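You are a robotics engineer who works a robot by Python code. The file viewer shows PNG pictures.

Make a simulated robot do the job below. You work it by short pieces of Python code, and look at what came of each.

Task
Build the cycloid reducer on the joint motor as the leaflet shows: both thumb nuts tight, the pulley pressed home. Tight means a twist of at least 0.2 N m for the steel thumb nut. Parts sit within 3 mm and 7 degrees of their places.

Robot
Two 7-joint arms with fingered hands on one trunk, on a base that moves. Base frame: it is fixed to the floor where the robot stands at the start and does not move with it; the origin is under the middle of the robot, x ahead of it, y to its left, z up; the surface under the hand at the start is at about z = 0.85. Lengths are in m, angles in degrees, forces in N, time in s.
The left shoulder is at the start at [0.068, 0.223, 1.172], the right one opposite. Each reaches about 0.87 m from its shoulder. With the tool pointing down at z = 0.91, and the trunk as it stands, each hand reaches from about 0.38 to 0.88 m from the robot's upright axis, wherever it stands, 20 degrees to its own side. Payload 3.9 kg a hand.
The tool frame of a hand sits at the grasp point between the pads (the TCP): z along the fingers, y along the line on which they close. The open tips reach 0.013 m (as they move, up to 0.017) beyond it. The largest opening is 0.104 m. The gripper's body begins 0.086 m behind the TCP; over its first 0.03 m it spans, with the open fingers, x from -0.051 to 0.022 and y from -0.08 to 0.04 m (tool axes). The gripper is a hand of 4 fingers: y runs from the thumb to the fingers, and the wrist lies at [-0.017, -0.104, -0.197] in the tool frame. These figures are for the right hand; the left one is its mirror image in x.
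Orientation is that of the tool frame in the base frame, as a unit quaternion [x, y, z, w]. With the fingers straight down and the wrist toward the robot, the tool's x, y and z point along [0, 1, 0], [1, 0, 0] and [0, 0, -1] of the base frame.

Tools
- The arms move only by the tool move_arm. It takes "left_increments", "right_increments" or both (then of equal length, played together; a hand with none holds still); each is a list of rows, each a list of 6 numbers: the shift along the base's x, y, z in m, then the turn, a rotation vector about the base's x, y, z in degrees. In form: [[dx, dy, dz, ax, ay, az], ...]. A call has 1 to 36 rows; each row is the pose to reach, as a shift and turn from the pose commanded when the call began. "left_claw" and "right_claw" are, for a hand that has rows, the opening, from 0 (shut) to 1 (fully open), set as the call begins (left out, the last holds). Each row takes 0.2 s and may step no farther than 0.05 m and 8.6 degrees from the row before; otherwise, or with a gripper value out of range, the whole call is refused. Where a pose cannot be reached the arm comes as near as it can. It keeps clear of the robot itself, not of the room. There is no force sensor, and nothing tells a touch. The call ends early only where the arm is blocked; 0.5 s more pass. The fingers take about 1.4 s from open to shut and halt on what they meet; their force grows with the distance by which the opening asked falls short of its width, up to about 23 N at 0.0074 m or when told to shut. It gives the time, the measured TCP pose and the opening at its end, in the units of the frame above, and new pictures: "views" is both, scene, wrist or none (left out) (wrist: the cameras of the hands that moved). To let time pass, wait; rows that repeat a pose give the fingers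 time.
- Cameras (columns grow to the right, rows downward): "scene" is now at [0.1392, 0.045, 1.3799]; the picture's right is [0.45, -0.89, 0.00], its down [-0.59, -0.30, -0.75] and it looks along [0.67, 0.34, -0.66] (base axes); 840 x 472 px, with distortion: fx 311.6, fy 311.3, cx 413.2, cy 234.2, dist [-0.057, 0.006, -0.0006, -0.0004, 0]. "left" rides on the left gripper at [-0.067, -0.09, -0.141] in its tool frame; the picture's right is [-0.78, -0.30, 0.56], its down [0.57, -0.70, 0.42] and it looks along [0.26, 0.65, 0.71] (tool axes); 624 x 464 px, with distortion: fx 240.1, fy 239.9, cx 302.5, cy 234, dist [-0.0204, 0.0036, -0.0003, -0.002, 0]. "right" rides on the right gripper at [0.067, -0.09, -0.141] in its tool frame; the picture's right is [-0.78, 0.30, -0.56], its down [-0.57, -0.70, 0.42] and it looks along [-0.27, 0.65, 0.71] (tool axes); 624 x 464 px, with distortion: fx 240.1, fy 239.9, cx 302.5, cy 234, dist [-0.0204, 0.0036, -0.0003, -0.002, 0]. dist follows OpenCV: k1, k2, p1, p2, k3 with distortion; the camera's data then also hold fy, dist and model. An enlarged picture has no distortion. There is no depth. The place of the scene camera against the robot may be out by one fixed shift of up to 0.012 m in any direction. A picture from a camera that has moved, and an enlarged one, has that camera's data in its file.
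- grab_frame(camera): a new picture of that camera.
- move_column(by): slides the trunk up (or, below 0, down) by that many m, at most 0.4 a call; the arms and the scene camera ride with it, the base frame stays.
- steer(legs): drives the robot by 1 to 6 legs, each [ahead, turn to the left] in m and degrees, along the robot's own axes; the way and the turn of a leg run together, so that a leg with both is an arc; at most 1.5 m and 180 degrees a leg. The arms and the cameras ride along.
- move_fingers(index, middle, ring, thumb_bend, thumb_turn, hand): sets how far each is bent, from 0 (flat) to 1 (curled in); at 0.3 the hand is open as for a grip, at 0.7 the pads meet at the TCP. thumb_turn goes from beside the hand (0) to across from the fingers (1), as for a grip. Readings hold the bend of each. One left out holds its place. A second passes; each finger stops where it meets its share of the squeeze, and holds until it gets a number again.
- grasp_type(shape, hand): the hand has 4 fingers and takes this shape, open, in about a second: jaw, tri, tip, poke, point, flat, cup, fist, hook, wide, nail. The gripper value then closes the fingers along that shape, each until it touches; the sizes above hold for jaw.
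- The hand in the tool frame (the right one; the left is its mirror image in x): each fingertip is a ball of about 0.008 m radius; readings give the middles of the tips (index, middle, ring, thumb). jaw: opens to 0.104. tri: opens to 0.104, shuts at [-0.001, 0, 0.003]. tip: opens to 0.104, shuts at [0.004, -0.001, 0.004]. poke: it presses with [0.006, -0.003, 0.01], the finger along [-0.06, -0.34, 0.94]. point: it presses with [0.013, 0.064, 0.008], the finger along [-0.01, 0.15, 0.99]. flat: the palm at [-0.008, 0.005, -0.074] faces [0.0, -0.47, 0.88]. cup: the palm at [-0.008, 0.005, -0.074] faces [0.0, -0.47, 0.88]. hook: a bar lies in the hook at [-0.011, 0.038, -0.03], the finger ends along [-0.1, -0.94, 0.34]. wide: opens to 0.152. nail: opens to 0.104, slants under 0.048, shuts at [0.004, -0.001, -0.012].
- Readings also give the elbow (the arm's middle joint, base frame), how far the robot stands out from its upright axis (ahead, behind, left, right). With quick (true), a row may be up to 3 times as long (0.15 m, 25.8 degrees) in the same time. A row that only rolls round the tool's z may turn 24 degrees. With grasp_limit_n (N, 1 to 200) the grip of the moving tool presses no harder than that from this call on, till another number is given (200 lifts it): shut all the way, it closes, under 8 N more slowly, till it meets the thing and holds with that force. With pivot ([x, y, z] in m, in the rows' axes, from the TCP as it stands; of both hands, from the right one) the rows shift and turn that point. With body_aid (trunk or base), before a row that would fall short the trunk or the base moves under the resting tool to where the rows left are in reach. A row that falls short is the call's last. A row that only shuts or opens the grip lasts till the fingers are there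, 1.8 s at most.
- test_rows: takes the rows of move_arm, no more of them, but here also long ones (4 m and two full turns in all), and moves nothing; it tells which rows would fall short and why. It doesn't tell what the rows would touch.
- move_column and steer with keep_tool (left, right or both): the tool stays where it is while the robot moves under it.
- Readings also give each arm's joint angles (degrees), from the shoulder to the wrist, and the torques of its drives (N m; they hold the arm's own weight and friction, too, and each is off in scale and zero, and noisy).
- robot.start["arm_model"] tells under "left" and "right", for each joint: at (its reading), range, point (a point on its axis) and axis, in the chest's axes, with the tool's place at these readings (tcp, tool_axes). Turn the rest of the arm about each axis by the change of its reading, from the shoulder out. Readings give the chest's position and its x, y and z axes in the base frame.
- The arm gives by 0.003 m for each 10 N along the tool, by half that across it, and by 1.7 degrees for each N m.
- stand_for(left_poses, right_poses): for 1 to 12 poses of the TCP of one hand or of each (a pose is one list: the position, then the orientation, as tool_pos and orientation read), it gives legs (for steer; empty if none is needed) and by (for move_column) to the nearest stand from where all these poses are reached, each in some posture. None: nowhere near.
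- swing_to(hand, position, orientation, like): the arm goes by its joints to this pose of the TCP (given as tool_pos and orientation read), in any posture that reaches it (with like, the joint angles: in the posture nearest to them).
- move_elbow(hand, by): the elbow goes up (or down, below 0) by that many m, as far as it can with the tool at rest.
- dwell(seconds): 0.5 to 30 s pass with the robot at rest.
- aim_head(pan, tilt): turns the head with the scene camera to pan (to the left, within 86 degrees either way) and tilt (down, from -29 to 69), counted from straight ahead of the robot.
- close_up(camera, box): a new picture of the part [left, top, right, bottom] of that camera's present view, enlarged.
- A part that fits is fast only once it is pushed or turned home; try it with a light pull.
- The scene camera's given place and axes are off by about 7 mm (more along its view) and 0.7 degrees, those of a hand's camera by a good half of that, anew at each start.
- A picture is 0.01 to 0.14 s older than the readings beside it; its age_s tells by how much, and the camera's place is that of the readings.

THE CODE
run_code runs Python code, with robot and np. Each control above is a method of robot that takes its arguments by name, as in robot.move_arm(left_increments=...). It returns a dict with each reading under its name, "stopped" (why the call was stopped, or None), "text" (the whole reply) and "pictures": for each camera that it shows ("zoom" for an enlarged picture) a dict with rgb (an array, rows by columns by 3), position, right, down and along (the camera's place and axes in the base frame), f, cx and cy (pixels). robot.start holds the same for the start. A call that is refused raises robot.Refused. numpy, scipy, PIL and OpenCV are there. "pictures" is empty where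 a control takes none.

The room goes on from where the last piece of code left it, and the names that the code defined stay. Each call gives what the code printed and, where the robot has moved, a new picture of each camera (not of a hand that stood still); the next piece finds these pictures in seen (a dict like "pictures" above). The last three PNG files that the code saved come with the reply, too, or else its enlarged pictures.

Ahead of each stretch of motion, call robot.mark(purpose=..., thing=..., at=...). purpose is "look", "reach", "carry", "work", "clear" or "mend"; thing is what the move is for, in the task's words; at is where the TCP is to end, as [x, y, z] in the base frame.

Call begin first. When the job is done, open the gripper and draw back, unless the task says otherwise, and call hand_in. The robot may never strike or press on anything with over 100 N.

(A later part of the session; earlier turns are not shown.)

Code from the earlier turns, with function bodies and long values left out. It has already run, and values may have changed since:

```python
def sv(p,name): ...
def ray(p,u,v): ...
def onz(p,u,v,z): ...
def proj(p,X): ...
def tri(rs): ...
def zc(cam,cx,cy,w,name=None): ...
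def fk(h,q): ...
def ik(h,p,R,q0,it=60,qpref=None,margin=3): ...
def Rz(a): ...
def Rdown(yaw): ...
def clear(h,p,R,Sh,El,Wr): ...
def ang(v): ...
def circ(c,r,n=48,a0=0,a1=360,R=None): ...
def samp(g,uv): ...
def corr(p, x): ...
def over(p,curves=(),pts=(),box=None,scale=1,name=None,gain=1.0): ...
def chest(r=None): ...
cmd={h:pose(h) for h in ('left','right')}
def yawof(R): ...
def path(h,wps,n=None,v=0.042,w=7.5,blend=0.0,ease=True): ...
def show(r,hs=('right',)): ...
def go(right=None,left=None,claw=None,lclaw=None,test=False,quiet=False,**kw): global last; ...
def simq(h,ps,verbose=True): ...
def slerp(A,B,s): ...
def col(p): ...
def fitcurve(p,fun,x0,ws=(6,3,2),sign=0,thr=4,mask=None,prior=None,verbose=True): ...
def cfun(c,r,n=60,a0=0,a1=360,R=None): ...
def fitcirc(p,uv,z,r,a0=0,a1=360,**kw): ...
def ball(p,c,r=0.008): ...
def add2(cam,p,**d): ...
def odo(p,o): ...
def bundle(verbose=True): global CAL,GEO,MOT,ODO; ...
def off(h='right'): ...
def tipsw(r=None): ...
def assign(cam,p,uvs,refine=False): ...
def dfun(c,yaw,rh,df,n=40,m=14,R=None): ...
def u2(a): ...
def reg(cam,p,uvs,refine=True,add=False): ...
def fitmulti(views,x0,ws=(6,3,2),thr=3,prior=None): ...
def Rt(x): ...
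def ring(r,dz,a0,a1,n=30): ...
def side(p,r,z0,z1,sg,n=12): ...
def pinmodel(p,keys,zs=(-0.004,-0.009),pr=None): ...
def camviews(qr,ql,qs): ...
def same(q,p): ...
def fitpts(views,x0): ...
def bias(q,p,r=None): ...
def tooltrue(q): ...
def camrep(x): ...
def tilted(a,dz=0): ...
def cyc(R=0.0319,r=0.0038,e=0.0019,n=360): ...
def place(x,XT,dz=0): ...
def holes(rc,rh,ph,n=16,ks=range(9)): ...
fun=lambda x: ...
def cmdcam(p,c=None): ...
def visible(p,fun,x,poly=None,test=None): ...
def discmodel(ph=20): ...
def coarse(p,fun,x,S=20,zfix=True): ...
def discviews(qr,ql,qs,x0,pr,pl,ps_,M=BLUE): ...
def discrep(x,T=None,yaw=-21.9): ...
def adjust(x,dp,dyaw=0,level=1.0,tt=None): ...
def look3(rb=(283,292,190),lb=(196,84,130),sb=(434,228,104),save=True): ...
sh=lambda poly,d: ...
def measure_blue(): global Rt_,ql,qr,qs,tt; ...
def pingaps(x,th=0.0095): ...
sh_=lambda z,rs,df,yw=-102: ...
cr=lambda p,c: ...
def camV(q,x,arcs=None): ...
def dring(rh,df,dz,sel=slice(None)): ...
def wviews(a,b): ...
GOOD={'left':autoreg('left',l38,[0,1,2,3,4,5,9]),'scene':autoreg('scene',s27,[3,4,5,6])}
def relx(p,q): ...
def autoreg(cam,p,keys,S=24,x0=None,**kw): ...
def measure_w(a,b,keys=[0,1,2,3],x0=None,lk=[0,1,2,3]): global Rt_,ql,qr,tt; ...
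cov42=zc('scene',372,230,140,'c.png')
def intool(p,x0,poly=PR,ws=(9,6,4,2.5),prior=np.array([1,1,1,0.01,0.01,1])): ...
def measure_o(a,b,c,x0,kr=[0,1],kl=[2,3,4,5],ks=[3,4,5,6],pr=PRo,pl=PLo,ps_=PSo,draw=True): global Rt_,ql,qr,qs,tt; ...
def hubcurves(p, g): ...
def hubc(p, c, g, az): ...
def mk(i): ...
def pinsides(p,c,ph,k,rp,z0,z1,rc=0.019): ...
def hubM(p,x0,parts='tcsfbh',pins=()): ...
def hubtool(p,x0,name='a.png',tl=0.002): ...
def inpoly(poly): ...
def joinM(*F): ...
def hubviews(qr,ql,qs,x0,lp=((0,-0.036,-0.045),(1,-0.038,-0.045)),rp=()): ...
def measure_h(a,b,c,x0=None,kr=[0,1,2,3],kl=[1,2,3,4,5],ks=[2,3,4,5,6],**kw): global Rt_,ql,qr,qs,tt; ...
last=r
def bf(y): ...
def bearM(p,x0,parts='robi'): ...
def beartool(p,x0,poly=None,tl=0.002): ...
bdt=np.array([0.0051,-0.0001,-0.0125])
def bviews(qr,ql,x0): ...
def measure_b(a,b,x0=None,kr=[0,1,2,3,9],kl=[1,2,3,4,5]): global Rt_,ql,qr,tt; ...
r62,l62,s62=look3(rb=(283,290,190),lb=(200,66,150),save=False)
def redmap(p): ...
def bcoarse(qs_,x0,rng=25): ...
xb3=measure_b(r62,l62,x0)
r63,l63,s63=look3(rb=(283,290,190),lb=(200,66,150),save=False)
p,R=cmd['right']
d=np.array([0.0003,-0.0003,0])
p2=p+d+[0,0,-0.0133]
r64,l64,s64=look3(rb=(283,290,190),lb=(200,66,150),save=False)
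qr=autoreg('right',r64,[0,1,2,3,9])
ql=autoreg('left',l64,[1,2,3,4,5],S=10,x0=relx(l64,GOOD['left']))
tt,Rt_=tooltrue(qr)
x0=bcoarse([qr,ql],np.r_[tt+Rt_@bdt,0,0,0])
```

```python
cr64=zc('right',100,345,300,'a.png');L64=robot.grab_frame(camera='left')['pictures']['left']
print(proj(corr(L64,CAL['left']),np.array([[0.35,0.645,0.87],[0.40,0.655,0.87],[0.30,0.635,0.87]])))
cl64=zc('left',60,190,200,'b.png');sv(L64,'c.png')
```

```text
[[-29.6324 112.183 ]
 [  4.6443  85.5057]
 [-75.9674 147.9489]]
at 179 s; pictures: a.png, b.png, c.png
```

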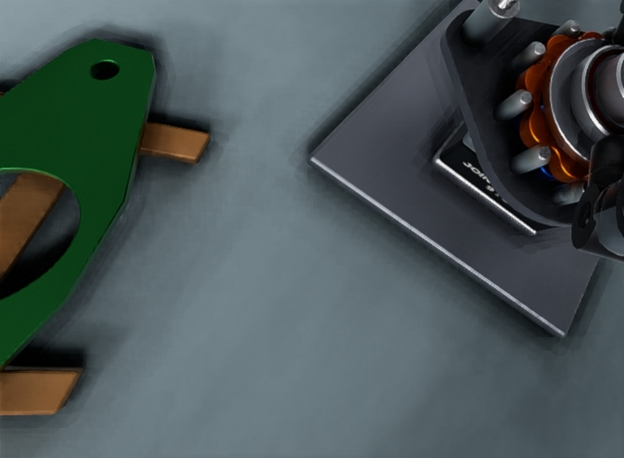

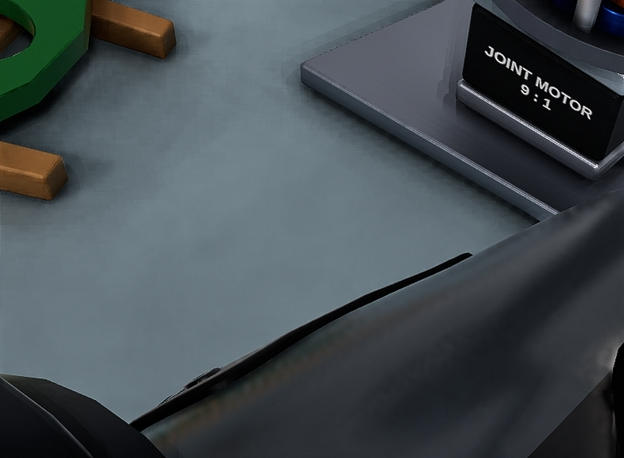

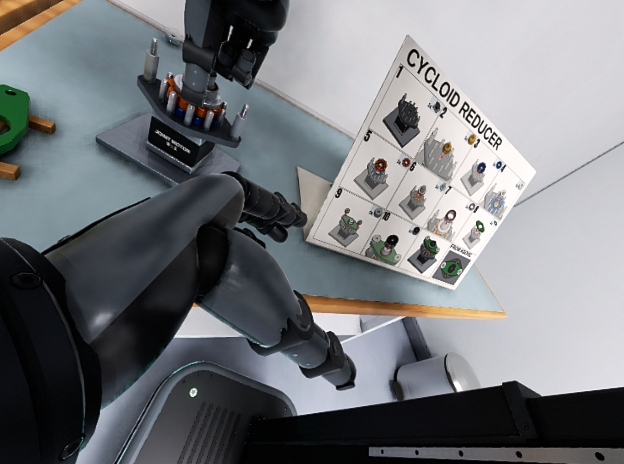

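```python
lf=zc('left',400,235,170,'c.png')
cl64=zc('left',50,118,104,'b.png')
qcs=corr(cov42,CAL['scene']);qcr=same(qr,cr64);qcl=same(ql,cl64);col(qcs)
H1,e=tri([ray(qcs,495.5,138.5),ray(qcr,104.5,70)]);print(H1,e)
z=H1[2];H2=onz(qcs,337,308,z);print(H2,np.linalg.norm(H1-H2),ang(H1-H2));CC=(H1+H2)/2;ca=ang(H1-H2)
for uv in [(497,115),(522,129),(523,150),(489,218),(451,272),(383,311),(335,336),(308,318),(310,299),(356,207),(394,175),(474,123)]:
    d=Rz(-ca)@(onz(qcs,*uv,z)-CC);print(uv,(d*1000).round(1))
print(fitcirc(qcs,(419,221),z,0.0187,ws=(5,3,2)))
over(qcs,[circ(CC,0.0187),circ(H1,0.0035),circ(H2,0.0035)],box=[280,90,570,370],scale=3.3,name='a.png',gain=1.5)
```

```text
[0.3995 0.6508 0.8698] [0.00019904528558551727, 0.00019904528558532475]
[0.296  0.6299 0.8698] 0.10559462947785675 11.426529152716064
(497, 115) [62.5  7.5  0. ]
(522, 129) [63.6 -6.1  0. ]
(523, 150) [ 55.4 -13.4   0. ]
(489, 218) [ 19.8 -23.5   0. ]
(451, 272) [-10.4 -27.5   0. ]
(383, 311) [-42.1 -16.5   0. ]
(335, 336) [-63.1  -8.2   0. ]
(308, 318) [-63.7   6.6   0. ]
(310, 299) [-56.6  12.    0. ]
(356, 207) [-11.1  26.4  -0. ]
(394, 175) [11.2 23.8  0. ]
(474, 123) [53.1 13.   0. ]
fit n=60 med 0.16 px
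(array([0.3474, 0.6404, 0.8698]), np.float64(0.018519337866745277), array([417.4875, 221.6585]))
at 179 s; pictures: c.png, b.png, a.png
```

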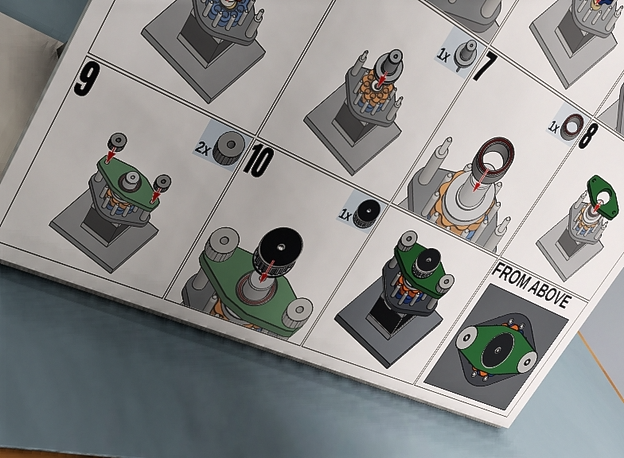

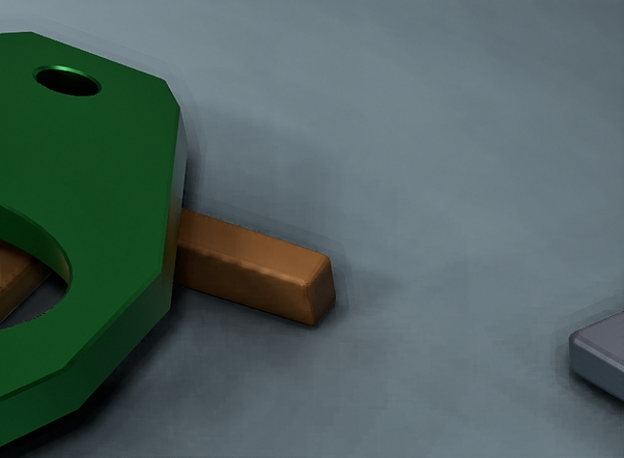

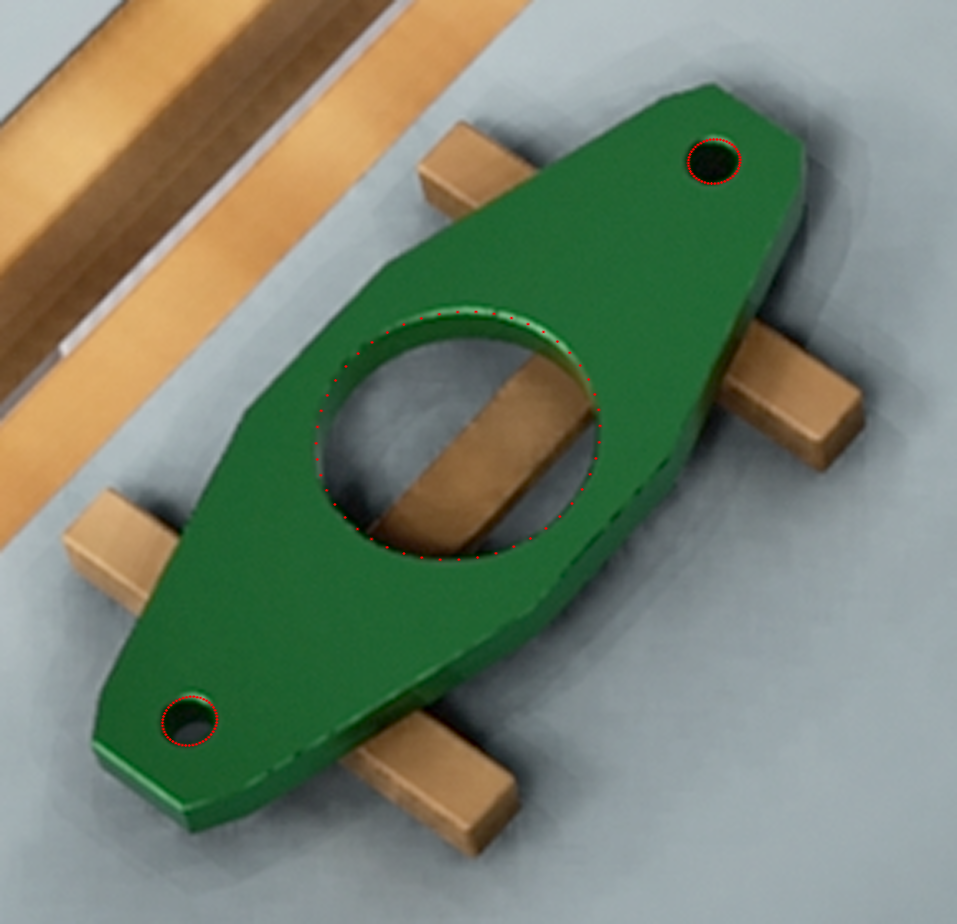

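```python
vs=[(713,85),(805,147),(680,452),(530,615),(190,812),(95,742),(101,695),(243,415),(390,262),(665,98)]
for uv in vs:
    d=Rz(-ca)@(onz(qcs,280+(uv[0]+0.5)/3.3-0.5,90+(uv[1]+0.5)/3.3-0.5,z)-CC);print(uv,(d*1000).round(1))
A_=onz(qcl,163,272,z);print('corner',Rz(-ca)@(A_-CC)*1000)
for dz in (0.008,0.009,0.010):print(dz,proj(qcl,A_+[0,0,-dz]))
print(onz(qcs,600,253,0.858),onz(qcl,328,258,0.861),onz(qcs,541,209,0.861))
p,R=cmd['right'];Rg=Rdown(ca-90);ph=np.r_[CC[:2],0.905]
wps=[(p+[0,0,0.05],R),([0.385,0.59,0.995],Rdown(-50)),(np.r_[CC[:2],0.955],Rg),(ph,Rg),(ph-[0,0,0.035],Rg)]
ps=path('right',wps,blend=0.8);simq('right',ps);t=go(ps,test=True)
```

```text
(713, 85) [62.   7.8  0. ]
(805, 147) [61.9 -8.4  0. ]
(680, 452) [ 15.6 -25.1   0. ]
(530, 615) [-14.7 -25.1   0. ]
(190, 812) [-62.5  -8.8   0. ]
(95, 742) [-62.4   7.6   0. ]
(101, 695) [-56.9  11.6   0. ]
(243, 415) [-14.9  24.5   0. ]
(390, 262) [14.5 24.5  0. ]
(665, 98) [56.5 11.7  0. ]
corner [ 10.5303 -25.8684   0.    ]
0.008 [173.0003 313.505 ]
0.009 [174.2186 318.5613]
0.01 [175.43   323.5893]
[0.4006 0.5811 0.858 ] [0.3913 0.6127 0.861 ] [0.3943 0.6139 0.861 ]
[0.44  0.495 0.951] -5 True [  41   59  -75  107 -142   98  -33] c 0.107 [0.58 0.31 1.31]
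[0.44  0.495 0.965] -5 True [  42   60  -74  109 -141   99  -33] c 0.115 [0.59 0.31 1.32]
[0.439 0.498 0.996] -6 True [  44   62  -72  112 -138  102  -33] c 0.133 [0.59 0.31 1.33]
[0.431 0.511 0.999] -13 True [  44   58  -70  108 -135  106  -30] c 0.136 [0.58 0.33 1.32]
[0.422 0.526 0.998] -20 True [  45   54  -68  102 -132  108  -26] c 0.137 [0.57 0.34 1.31]
[0.413 0.541 0.997] -27 True [  45   49  -66   95 -130  111  -22] c 0.132 [0.55 0.35 1.3 ]
[0.405 0.556 0.997] -34 True [  46   45  -64   89 -129  113  -19] c 0.125 [0.54 0.37 1.29]
[0.396 0.571 0.996] -41 True [  46   41  -62   82 -127  114  -15] c 0.123 [0.52 0.38 1.29]
[0.387 0.586 0.995] -48 True [  48   37  -61   75 -124  114  -11] c 0.128 [0.51 0.39 1.28]
[0.378 0.6   0.987] -55 True [  49   33  -59   68 -124  114   -7] c 0.131 [0.49 0.4  1.28]
[0.369 0.612 0.977] -63 True [  50   28  -58   59 -123  113   -4] c 0.137 [0.47 0.41 1.27]
[0.359 0.625 0.967] -70 True [  51   24  -56   50 -123  111   -1] c 0.149 [0.45 0.42 1.27]
[0.35  0.637 0.957] -77 True [  53   19  -53   40 -123  109    1] c 0.166 [0.42 0.43 1.27]
[0.348 0.64  0.924] -79 True [  54   13  -53   26 -124  103   -3] c 0.188 [0.39 0.44 1.27]
[0.348 0.64  0.886] -79 False [  59    2  -41    4 -138   94  -11] c 0.232 [0.34 0.46 1.29]
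[0.348 0.64  0.872] -79 False [  52    2  -13   14 -163   98  -11] c 0.204 [0.36 0.44 1.26]
[0.348 0.64  0.87 ] -79 False [  60    0  -10    3 -163   90  -13] c 0.242 [0.34 0.46 1.3 ]
right hand would fall short: row 15, 16, 17 (row 15: joint 4 at its end (1 is at the shoulder); short by 0.01 m and 0.0 degrees; the last pose is in reach with the trunk moved by -0.1 m; with body_aid the robot looks for a place from which the rows are in reach)
right fingertips at the last pose, as now bent (base frame): [[0.36, 0.622, 0.882], [0.335, 0.642, 0.926], [0.316, 0.64, 0.932], [0.341, 0.666, 0.883]]
at 179 s; pictures: scene
```

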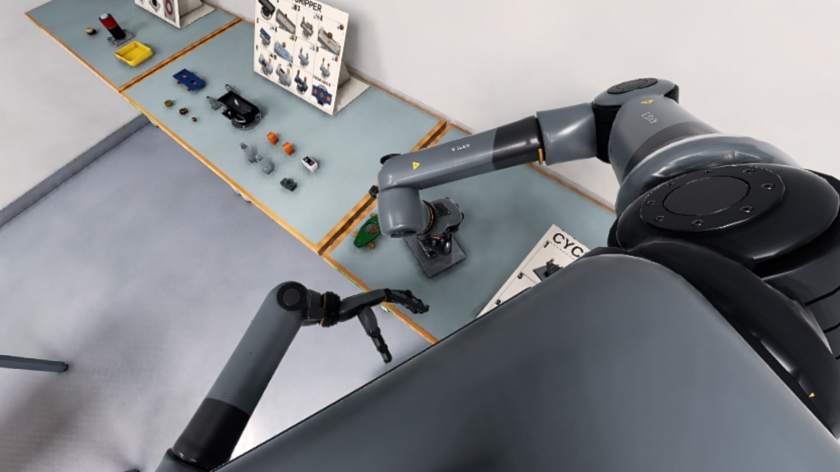

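```python
print(robot.start['chest position'],last['chest position'])
print([l for l in last['text'].split('\n') if l.startswith(('stands','trunk','chest','robot x'))])
C_,Rb_=chest();print('shoulder',(fk('right',np.array(last['right_joint angles']))[2]@Rb_.T+C_)[:2])
def simlow(h,ps,dz,q=None,verbose=False):
    C,Rb=chest();C=C+[0,0,dz];q=np.array(last[h+'_joint angles']) if q is None else q;cs=[];oks=[]
    for p,R in ps:
        q,ok=ik(h,Rb.T@(p-C),Rb.T@R,q,it=40,margin=1);P=fk(h,q)[2]@Rb.T+C;c=clear(h,p,R,P[1],P[3],P[5]);cs.append(c);oks.append(ok)
        if verbose:print(p.round(3),round(yawof(R)),ok,q.round().astype(int),'c %.3f'%c,P[3].round(2))
    return q.round(),round(min(cs),3),all(oks)
for dz in (-0.05,-0.07,-0.09):print(dz,simlow('right',ps,dz),simlow('left',[cmd['left']]*3,dz))
```

```text
[-0.0001, -0.0004, 1.1723] [0.1053, 0.1668, 1.424]
['trunk travel left (down, up): [-0.874, 0.066]', 'robot x, y, heading: [0.1041, 0.1663, 78.0]', 'stands out: [0.466, 0.243, 0.392, 0.5]', 'chest position: [0.1053, 0.1668, 1.424]', 'chest axes: [[0.2105, 0.9776, -0.0004], [-0.9776, 0.2105, -0.0001], [0.0, 0.0004, 1.0]]']
shoulder [[0.2702 0.2027 1.4241]
 [0.3396 0.2016 1.4289]]
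-0.05 (array([  57.,   13.,  -65.,   24., -112.,  100.,   -3.]), np.float64(0.09), True) (array([  3.,  26., -47., 111.,  82., -69.,   8.]), np.float64(0.158), True)
-0.07 (array([  58.,   17.,  -69.,   31., -107.,  102.,    1.]), np.float64(0.084), True) (array([  3.,  27., -47., 115.,  82., -70.,  11.]), np.float64(0.158), True)
-0.09 (array([  60.,   21.,  -72.,   37., -102.,  103.,    4.]), np.float64(0.077), True) (array([  3.,  28., -46., 118.,  82., -71.,  14.]), np.float64(0.158), True)
at 179 s; pictures: none, as the robot has not moved
```

```python
p,R=cmd['right'];Rg=Rdown(ca-90);ph=np.r_[CC[:2]+[0.0012,-0.001],0.972]
robot.mark(purpose='clear',thing='bearing',at=(p+[0,0,0.04]).tolist())
r=go([(p+[0,0,0.001],R),(p+[0,0,0.001],R),(p+[0,0,0.005],R),(p+[0,0,0.02],R),(p+[0,0,0.04],R)],claw=0.047/0.104)
l65=zc('left',200,66,150,'b.png')
wps=[(p+[-0.008,0.012,0.052],Rdown(-12)),([0.385,0.59,0.997],Rdown(-52)),(ph,Rg)]
ps=path('right',wps,blend=0.8);print(len(ps),simq('right',ps,False))
robot.mark(purpose='reach',thing='green cover',at=(ph-[0,0,0.07]).tolist())
r=go(ps)
r=robot.grasp_type(shape='tri',hand='right');last=r
h0=r['chest position'][2];t0=np.array(r['right_tool_pos'])
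r=robot.move_column(by=-0.07,keep_tool='left');last=r;print(r['stopped'],r['chest position'],h0,np.array(r['right_tool_pos'])-t0)
cmd['right']=(cmd['right'][0]+[0,0,r['chest position'][2]-h0],cmd['right'][1]);show(r,('right','left'))
R66=robot.grab_frame(camera='right')['pictures']['right'];u=proj(cmdcam(R66),CC);print(u)
r66=zc('right',u[0],u[1],240);q=cmdcam(r66);over(q,[circ(CC,0.0187),circ(H1,0.0035),circ(H2,0.0035)],scale=1.5,name='a.png',gain=1.4)
```

```text
["right joints allow a turn about the tool's z of: [280.0, -160.0]"]
right t=180.7 [0.4396 0.4975 0.9892] yaw -5.1 err mm [-0.6  2.3 -0.1] deg [-0.  -0.2 -0.1] w 0.046 elbow [0.5915, 0.3123, 1.3327] H 1.4239
  q [43.5, 61.4, -73.0, 111.5, -138.8, 101.6, -33.6] tq [10.45, 5.85, 6.39, 1.81, 0.31, 0.71, 0.09]
  tips [[0.0104, 0.03, -0.0118], [-0.0109, -0.0041, -0.0464], [-0.0304, -0.0069, -0.0548], [-0.0003, -0.0324, -0.0124]] [0.62, 0.94, 0.96, 0.4, 1.0]
13 (array([  53.6577,   20.0964,  -53.7008,   41.4189, -120.204 ,  110.4509,    3.1073]), np.float64(0.12383831365423409))
["right joints allow a turn about the tool's z of: [160.0, -280.0]"]
right t=183.7 [0.3475 0.6408 0.9712] yaw -78.5 err mm [-1.5  1.5 -0.8] deg [-0.1  0.3  0.1] w 0.0455 elbow [0.4322, 0.4495, 1.3051] H 1.4217
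  q [61.5, 22.8, -75.1, 39.9, -98.2, 103.4, 4.9] tq [16.71, 4.95, 4.9, 0.61, 0.77, 0.69, 0.06]
  tips [[0.0104, 0.03, -0.0118], [-0.011, -0.0036, -0.0462], [-0.0296, -0.0073, -0.054], [0.0009, -0.0318, -0.013]] [0.62, 0.93, 0.95, 0.4, 1.0]
None [0.1061, 0.1667, 1.3533] 1.4216 [-0.0012  0.0009 -0.0697]
right t=186.3 [0.3461 0.6419 0.9014] yaw -78.4 err mm [-2.9  2.6 -2.3] deg [-0.1  0.3  0.2] w 0.0964 elbow [0.4336, 0.4537, 1.2365] H 1.3533
  q [61.6, 22.5, -75.7, 39.4, -97.9, 103.1, 4.6] tq [16.45, 4.59, 4.61, -0.11, 0.76, 0.71, 0.0]
  tips [[0.012, 0.0574, 0.0026], [-0.0118, 0.0596, 0.0036], [-0.0296, -0.0073, -0.054], [0.0002, -0.0606, 0.0005]] [0.31, 0.3, 0.95, 0.35, 0.98]
left t=186.3 [0.2324 0.3687 0.9642] yaw 14.4 err mm [-2.1  1.9 -0.7] deg [-0.1 -0.1 -0. ] w 0.1038 elbow [-0.1971, 0.3429, 1.0856] H 1.3533
  q [2.8, 27.1, -46.2, 115.1, 82.0, -70.5, 11.1] tq [7.88, -2.5, 3.02, 6.88, 0.55, 0.29, -0.11]
  tips [[-0.0118, 0.0584, 0.0029], [0.0109, 0.0603, 0.0039], [0.0348, 0.0604, 0.0004], [0.0011, -0.0602, 0.0013]] [0.3, 0.3, 0.3, 0.3, 0.98]
[279.482  299.0233]
at 187 s; pictures: scene, right, b.png, a.png
```

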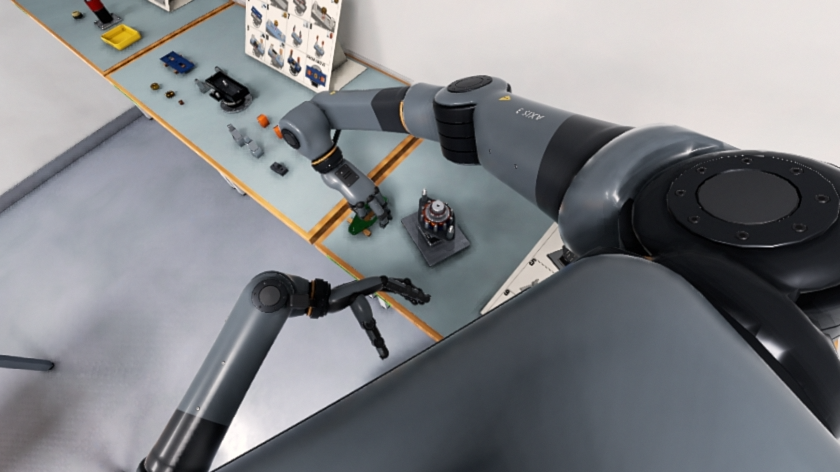

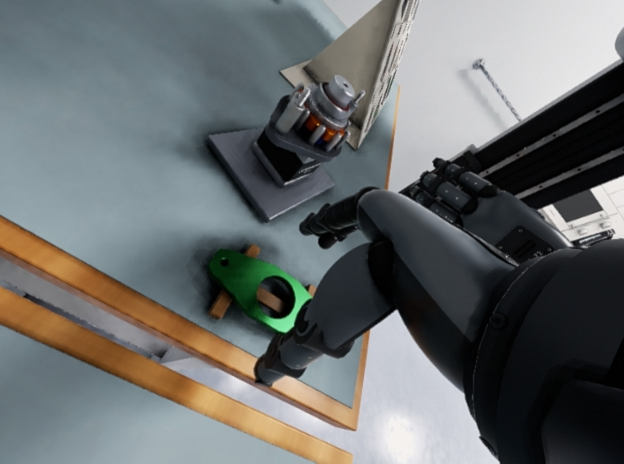

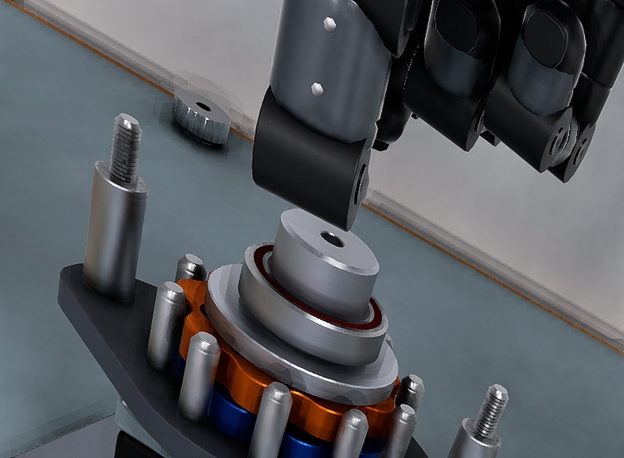

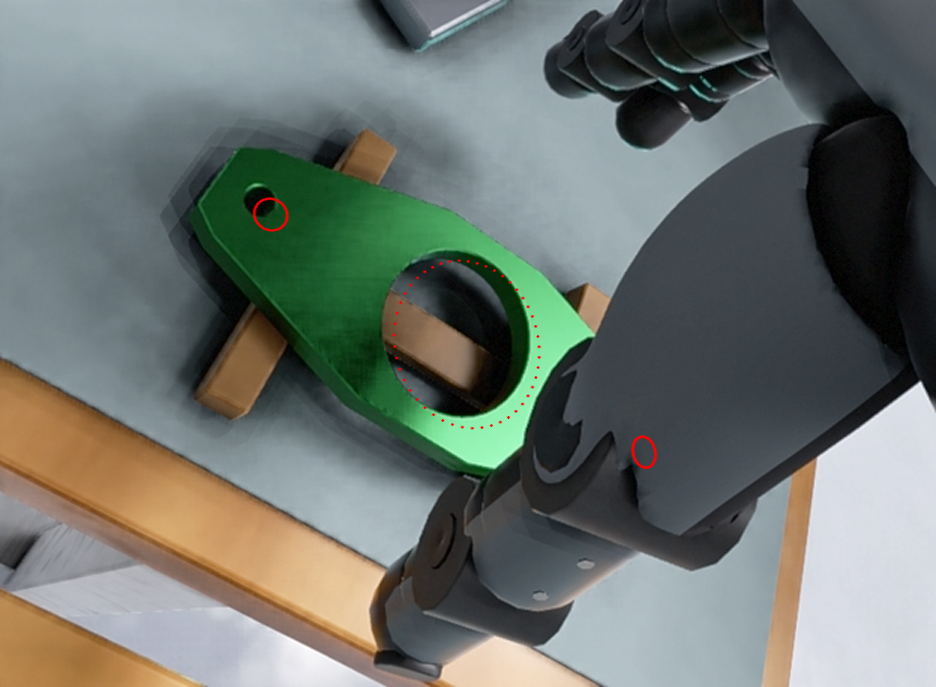

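```python
def seg(a,b,n):
    a=np.array(a,float);b=np.array(b,float);s=np.linspace(0.08,0.92,n)[:,None];return a+(b-a)*s,np.tile((b-a)/np.linalg.norm(b-a),(n,1))
CV=[(62.3,-8.2),(62.3,8.2),(56.7,11.9),(15,25),(-15,25),(-56.7,11.9),(-62.3,8.2),(-62.3,-8.2),(-56.7,-11.9),(-15,-25),(15,-25),(56.7,-11.9)]
CTH=0.0095
def covM(p,x0,holes=True,top_near=True):
    Q=Rt(x0)@Rz(np.degrees(x0[5]));cam=Q.T@(p['position']-x0[:3]);L=[]
    for a,b in zip(CV,CV[1:]+CV[:1]):
        a=np.r_[a,0]/1000.;b=np.r_[b,0]/1000.;n=max(2,int(np.linalg.norm(b-a)/0.002));t=(b-a)/np.linalg.norm(b-a);nr=np.array([t[1],-t[0],0])
        f=(cam-a)@nr/np.linalg.norm(cam-a)
        if f<-0.05:L.append(seg(a+[0,0,-0.0003]-nr*0.0002,b+[0,0,-0.0003]-nr*0.0002,n))
        elif f>0.12:
            L.append(seg(a+[0,0,-CTH+0.0004],b+[0,0,-CTH+0.0004],n))
            if top_near:L.append(seg(a+[0,0,-0.0003]-nr*0.0002,b+[0,0,-0.0003]-nr*0.0002,n))
    az=ang(cam)
    if holes:
        L.append(cfun([0,0,-0.0002],0.0189,36,az-70,az+70));L.append(cfun([0,0,-0.0004],0.0188,30,az+110,az+250))
        for s in (1,-1):L.append(cfun([s*0.0528,0,-0.0004],0.0035,20))
    XT=(np.vstack([l[0] for l in L]),np.vstack([l[1] for l in L]));return lambda x:place(x,XT)
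def covtool(p,x0,poly,tl=0.002,S=16):
    q=cmdcam(p);M=visible(q,covM(q,x0),x0,poly)
    x=coarse(q,M,x0,S=S);x=fitmulti([(q,M)],x,ws=(4,3,2),thr=3,prior=np.array([1,1,1,tl,tl,1]))
    t,R=cmd['right'];print('in tool',(R.T@(x[:3]-t)*1000).round(2),'tilt',np.degrees(x[3:5]).round(2),'axis-yaw-90 %.2f'%(np.degrees(x[5])-yawof(R)-90))
    over(q,[M(x)[0]],scale=1.5,name='a.png',gain=1.4);return x
xc=covtool(r66,np.r_[CC,0,0,np.radians(ca)],[(50,50),(420,100),(405,215),(360,260),(340,330),(50,330)]);print(xc[:3],np.degrees(xc[5]))
M=covM(qcs,np.r_[CC,0,0,np.radians(ca)]);x=fitmulti([(qcs,M)],np.r_[CC,0,0,np.radians(ca)],ws=(3,2),prior=np.array([1,1,1,0.002,0.002,1]));print(x[:3],np.degrees(x[5]))
over(qcs,[M(x)[0]],box=[280,90,570,370],scale=3.3,name='b.png',gain=1.5)
l66=zc('left',200,66,150);ql=autoreg('left',l66,[1,2,3,4,5,'tL','tR'],S=12,x0=CAL['left']);over(ql,[(pinmodel(ql,[1,2,3,4,5,'tL','tR'])[0],1)],scale=1.5,name='c.png')
S66=robot.grab_frame(camera='scene')['pictures']['scene'];print(proj(corr(S66,CAL['scene']),MOT[:3]))
```

```text
fit [(219, 0.37)] sd [0.11 0.24 0.46 7.3  6.09 3.64]
in tool [ 1.76  0.84 35.75] tilt [-0.91  0.09] axis-yaw-90 -0.54
[0.3509 0.6389 0.868 ] 10.889158202122225
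fit [(313, 0.46)] sd [0.33 0.78 1.49 2.77 9.29 4.91]
[0.3486 0.6431 0.8651] 11.13029939696173
left shift [3. 5.] dx [ 0.3 -1.   0.8  1.9 -4.5  0.2] n 177 med 0.28
[437.0413 212.3309]
at 189 s; pictures: a.png, b.png, c.png
```

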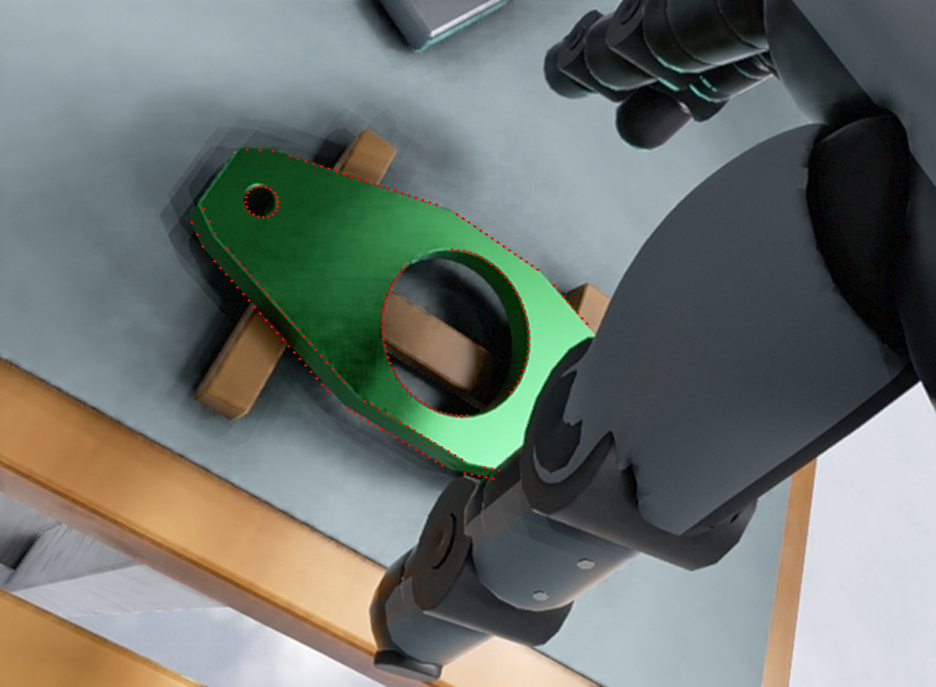

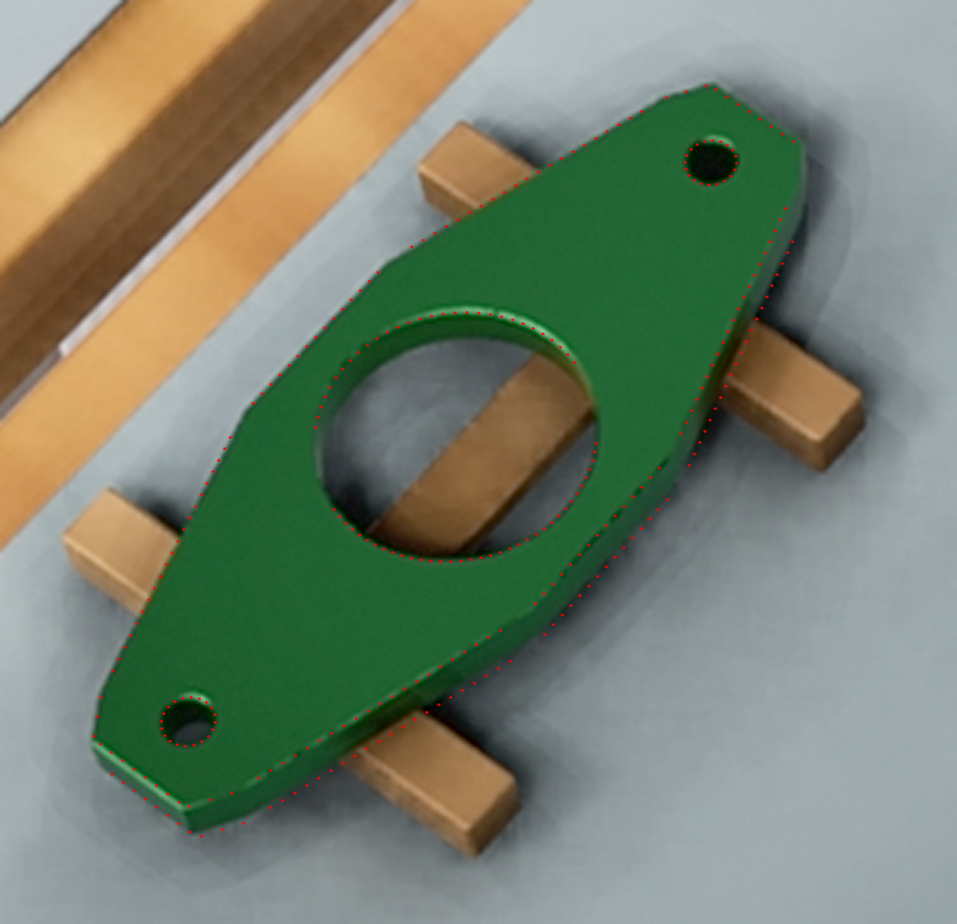

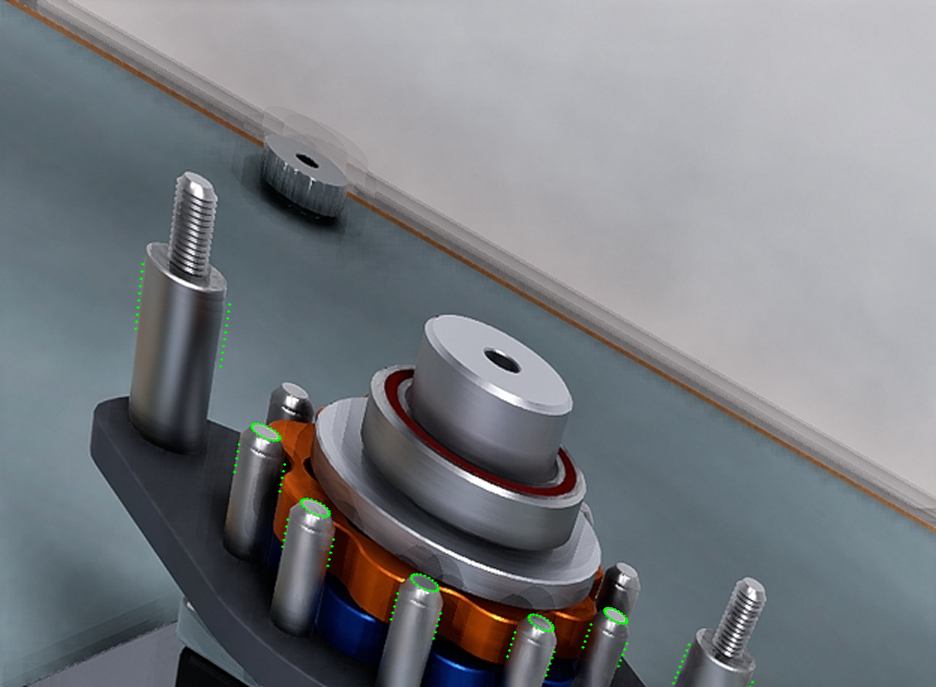

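```python
CTH=0.0075
Rg=Rdown(11.1-90);pg=np.r_[0.3512,0.6392,0.8692]-Rg@np.array([-0.0005,0.0,0.0003])
ps=path('right',[(np.r_[pg[:2],0.89],Rg),(pg,Rg)],v=0.012,blend=0.4);print(len(ps),simq('right',ps,False))
robot.mark(purpose='reach',thing='green cover',at=pg.tolist())
r=go(ps,claw=0.064/0.104)
r67=zc('right',283,270,260);x0=xc.copy();x0[2]=0.869
CP=[(50,50),(330,60),(330,200),(400,225),(385,270),(350,300),(300,325),(50,330)]
xc2=covtool(r67,x0,CP)
```

```text
6 (array([ 60.1824,  18.5162, -76.6331,  31.6675, -99.1071,  99.964 ,   1.3853]), np.float64(0.14516146179220396))
["right joints allow a turn about the tool's z of: [160.0, -280.0]"]
right t=191.1 [0.3489 0.6419 0.8659] yaw -79.1 err mm [-2.8  2.6 -3.6] deg [-0.   0.3 -0.2] w 0.065 elbow [0.4062, 0.4498, 1.2219] H 1.3533
  q [60.3, 17.2, -76.8, 29.4, -98.9, 99.7, 0.4] tq [16.24, 5.16, 3.42, 0.28, 0.71, 0.76, 0.11]
  tips [[0.0098, 0.0392, 0.0044], [-0.0106, 0.0398, 0.0033], [-0.0296, -0.0073, -0.054], [-0.0002, -0.0416, 0.0031]] [0.45, 0.45, 0.95, 0.45, 0.99]
fit [(136, 0.37)] sd [0.14 0.35 0.52 7.88 2.98 3.27]
in tool [-0.55 -2.07 -1.16] tilt [0.49 0.07] axis-yaw-90 0.45
at 191 s; pictures: scene, right, a.png
```

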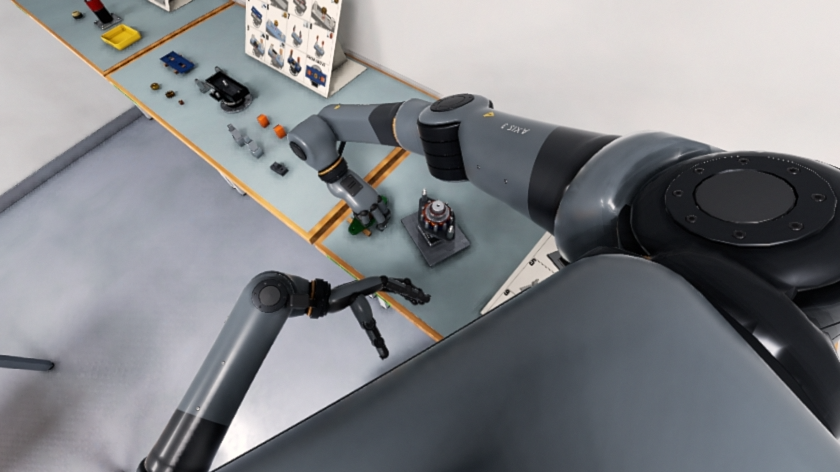

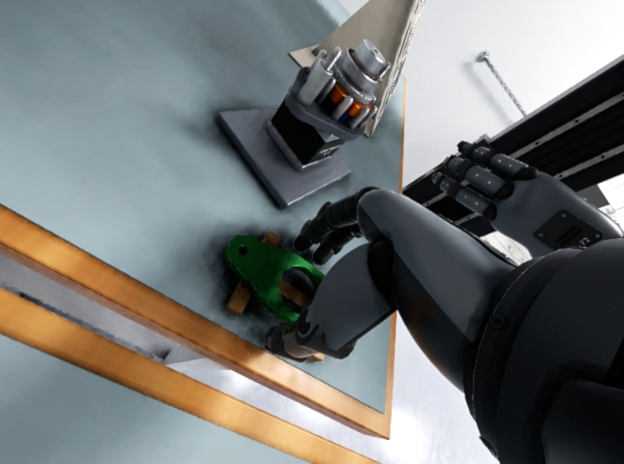

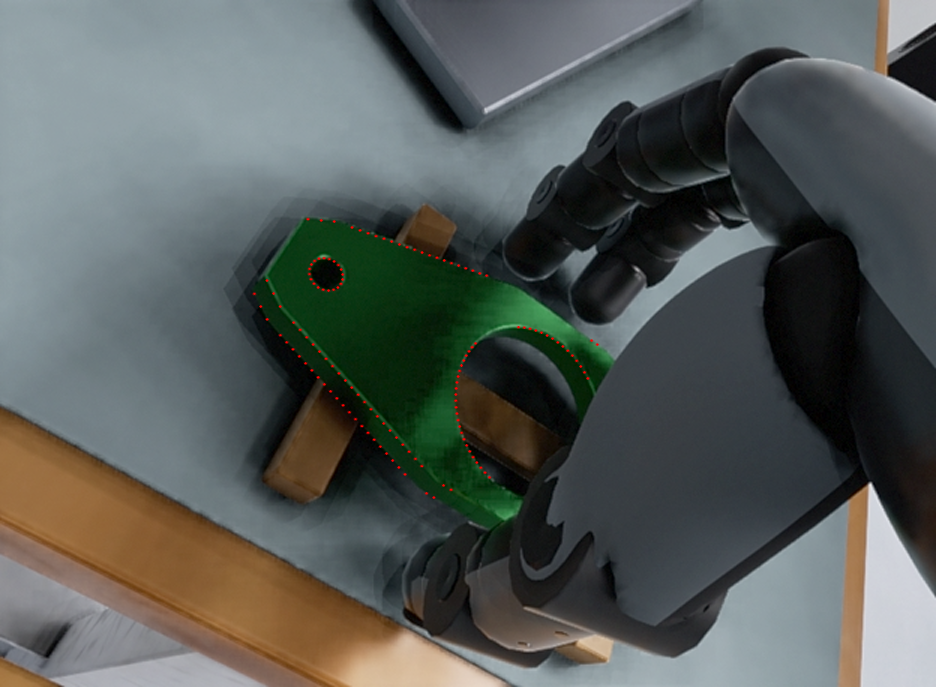

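```python
p,R=cmd['right'];pg=p+R@np.array([0,-0.001,-0.0004])
r=go([(pg,R)]*2,claw=0.0,grasp_limit_n=8)
robot.mark(purpose='carry',thing='green cover',at=(pg+[0,0,0.016]).tolist())
r=go([(pg+[0,0,z],R) for z in (0.003,0.009,0.016)])
r68=zc('right',283,270,260);x0=xc2.copy();x0[2]+=0.016
xc3=covtool(r68,x0,CP,tl=0.1)
```

```text
["right joints allow a turn about the tool's z of: [160.0, -280.0]"]
right t=192.0 [0.3497 0.6407 0.8676] yaw -79.1 err mm [-1.8  0.4 -2.3] deg [-0.   0.3 -0.2] w 0.0482 elbow [0.4062, 0.4498, 1.2219] H 1.3533
  q [60.5, 17.2, -76.7, 29.4, -98.9, 99.7, 0.4] tq [16.73, 4.32, 3.63, 0.12, 0.7, 0.84, 0.13]
  tips [[0.0098, 0.0306, 0.0042], [-0.011, 0.0312, 0.0031], [-0.0296, -0.0073, -0.054], [-0.0002, -0.0336, 0.0034]] [0.52, 0.52, 0.95, 0.5, 1.0]
["right joints allow a turn about the tool's z of: [160.0, -280.0]"]
right t=193.1 [0.3504 0.6432 0.883 ] yaw -79.1 err mm [-1.1  2.9 -2.9] deg [ 0.1  0.4 -0.2] w 0.0441 elbow [0.4168, 0.4549, 1.2324] H 1.3533
  q [61.2, 19.8, -76.3, 33.7, -98.2, 101.3, 2.2] tq [17.04, 4.81, 4.71, 0.12, 0.83, 1.0, 0.11]
  tips [[0.0089, 0.0293, 0.0054], [-0.0112, 0.0299, 0.0037], [-0.0306, -0.0076, -0.0619], [0.0, -0.033, 0.0026]] [0.53, 0.53, 1.0, 0.53, 1.0]
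fit [(135, 0.36)] sd [ 0.14  0.45  0.69  8.33 13.26  8.31]
in tool [-0.39 -1.57 -0.95] tilt [1.01 0.79] axis-yaw-90 -0.05
at 193 s; pictures: scene, right, a.png
```

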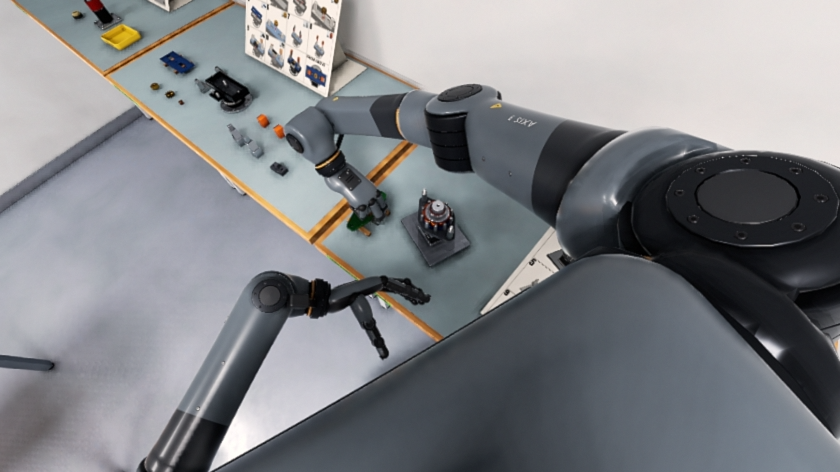

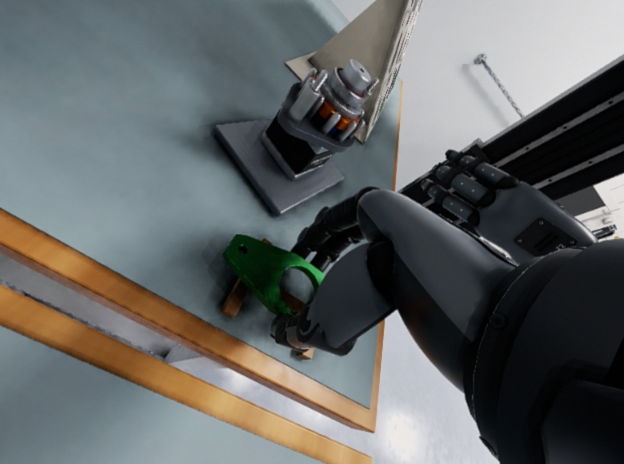

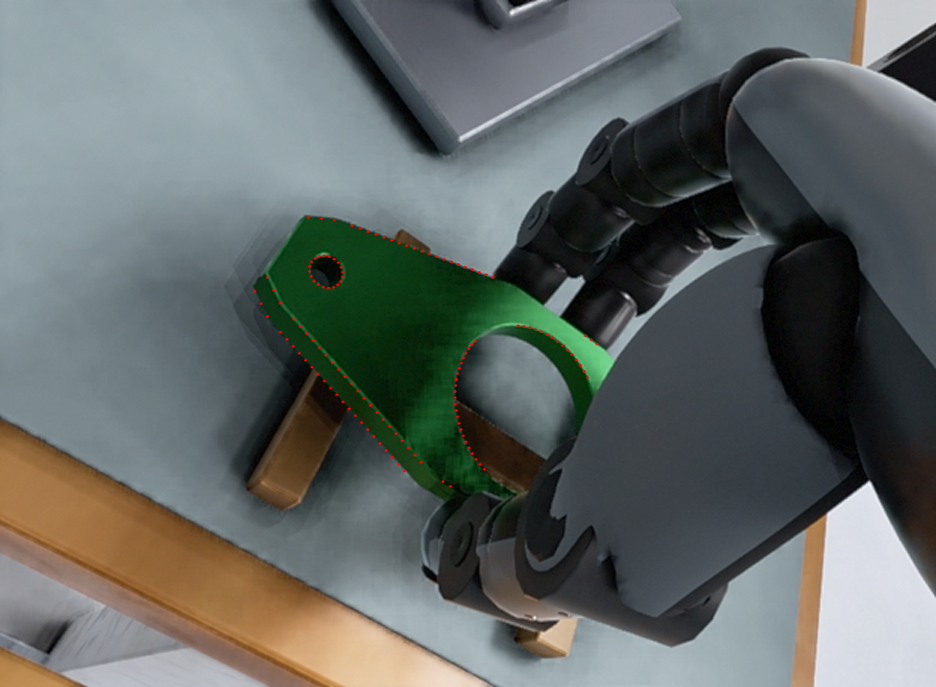

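```python
p,R=cmd['right'];Rp=Rdown(MOT[3]-90)
cdt=np.array([-0.0004,-0.0014,-0.001])
pt=MOT[:3]+[0,0,0.0255+CTH]-Rp@cdt+np.array([0.0015,-0.001,0.0025]);print(pt)
wps=[(p+[0.003,-0.003,0.085],Rdown(-72)),([0.39,0.58,1.01],Rdown(-42)),(np.r_[pt[:2],1.008],Rp),(pt,Rp)]
ps=path('right',wps,v=0.03,w=6.5,blend=1.0);print(len(ps))
q_,c=simq('right',ps,verbose=True)
robot.mark(purpose='carry',thing='green cover',at=pt.tolist())
if c>0.035 and len(ps)<=36:
    r=go(ps)
    r69,l69,s69=look3(rb=(283,290,230),lb=(200,72,160),sb=(437,208,120))
```

```text
[0.442  0.501  0.9811]
17
[0.352 0.64  0.887] -79 True [ 61  21 -76  36 -98 102   3] c 0.147 [0.42 0.45 1.23]
[0.352 0.64  0.896] -78 True [ 61  23 -76  39 -98 102   4] c 0.146 [0.43 0.45 1.24]
[0.353 0.639 0.923] -76 True [ 63  26 -76  46 -98 105   6] c 0.145 [0.45 0.45 1.25]
[0.354 0.638 0.951] -74 True [ 64  30 -75  52 -97 108   6] c 0.148 [0.46 0.45 1.26]
[0.357 0.633 0.973] -70 True [ 65  33 -75  58 -97 110   6] c 0.151 [0.48 0.45 1.27]
[0.364 0.622 0.982] -64 True [ 66  37 -76  65 -98 110   3] c 0.149 [0.49 0.44 1.28]
[0.371 0.61  0.99 ] -58 True [ 66  40 -77  72 -99 110   1] c 0.149 [0.51 0.43 1.29]
[0.379 0.598 0.998] -51 True [  66   44  -78   78 -101  110   -2] c 0.151 [0.52 0.43 1.3 ]
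[0.386 0.586 1.006] -45 True [  67   47  -79   85 -102  110   -6] c 0.155 [0.53 0.42 1.31]
[0.395 0.572 1.01 ] -39 True [  67   51  -80   91 -104  110   -9] c 0.158 [0.54 0.41 1.32]
[0.406 0.556 1.009] -33 True [  67   55  -81   98 -107  108  -12] c 0.160 [0.56 0.39 1.32]
[0.417 0.54  1.009] -27 True [  67   59  -83  104 -110  107  -16] c 0.165 [0.57 0.38 1.33]
[0.427 0.523 1.009] -20 True [  67   63  -84  110 -113  105  -19] c 0.164 [0.58 0.36 1.34]
[0.438 0.507 1.008] -14 True [  67   68  -86  115 -116  103  -23] c 0.154 [0.59 0.35 1.35]
[0.442 0.501 0.991] -12 True [  66   68  -87  116 -119  100  -24] c 0.147 [0.6  0.34 1.35]
[0.442 0.501 0.982] -12 True [  65   67  -88  115 -120  100  -24] c 0.142 [0.59 0.35 1.34]
[0.442 0.501 0.981] -12 True [  65   67  -88  115 -120  100  -24] c 0.141 [0.59 0.35 1.34]
["right joints allow a turn about the tool's z of: [220.0, -120.0]"]
right t=197.0 [0.4384 0.5037 0.9796] yaw -11.9 err mm [-3.6  2.7 -1.5] deg [-0.2  0.3 -0.1] w 0.0438 elbow [0.5854, 0.3644, 1.3626] H 1.3515
  q [73.9, 65.1, -98.3, 113.9, -115.5, 94.8, -20.7] tq [11.75, 5.35, 6.54, -0.26, 0.35, 0.73, 0.02]
  tips [[0.0089, 0.0293, 0.0054], [-0.0111, 0.0286, 0.0044], [-0.0304, -0.0037, -0.0641], [0.0019, -0.0327, 0.0024]] [0.53, 0.54, 1.0, 0.53, 0.99]
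at 197 s; pictures: scene, right, a.png, b.png, c.png
```

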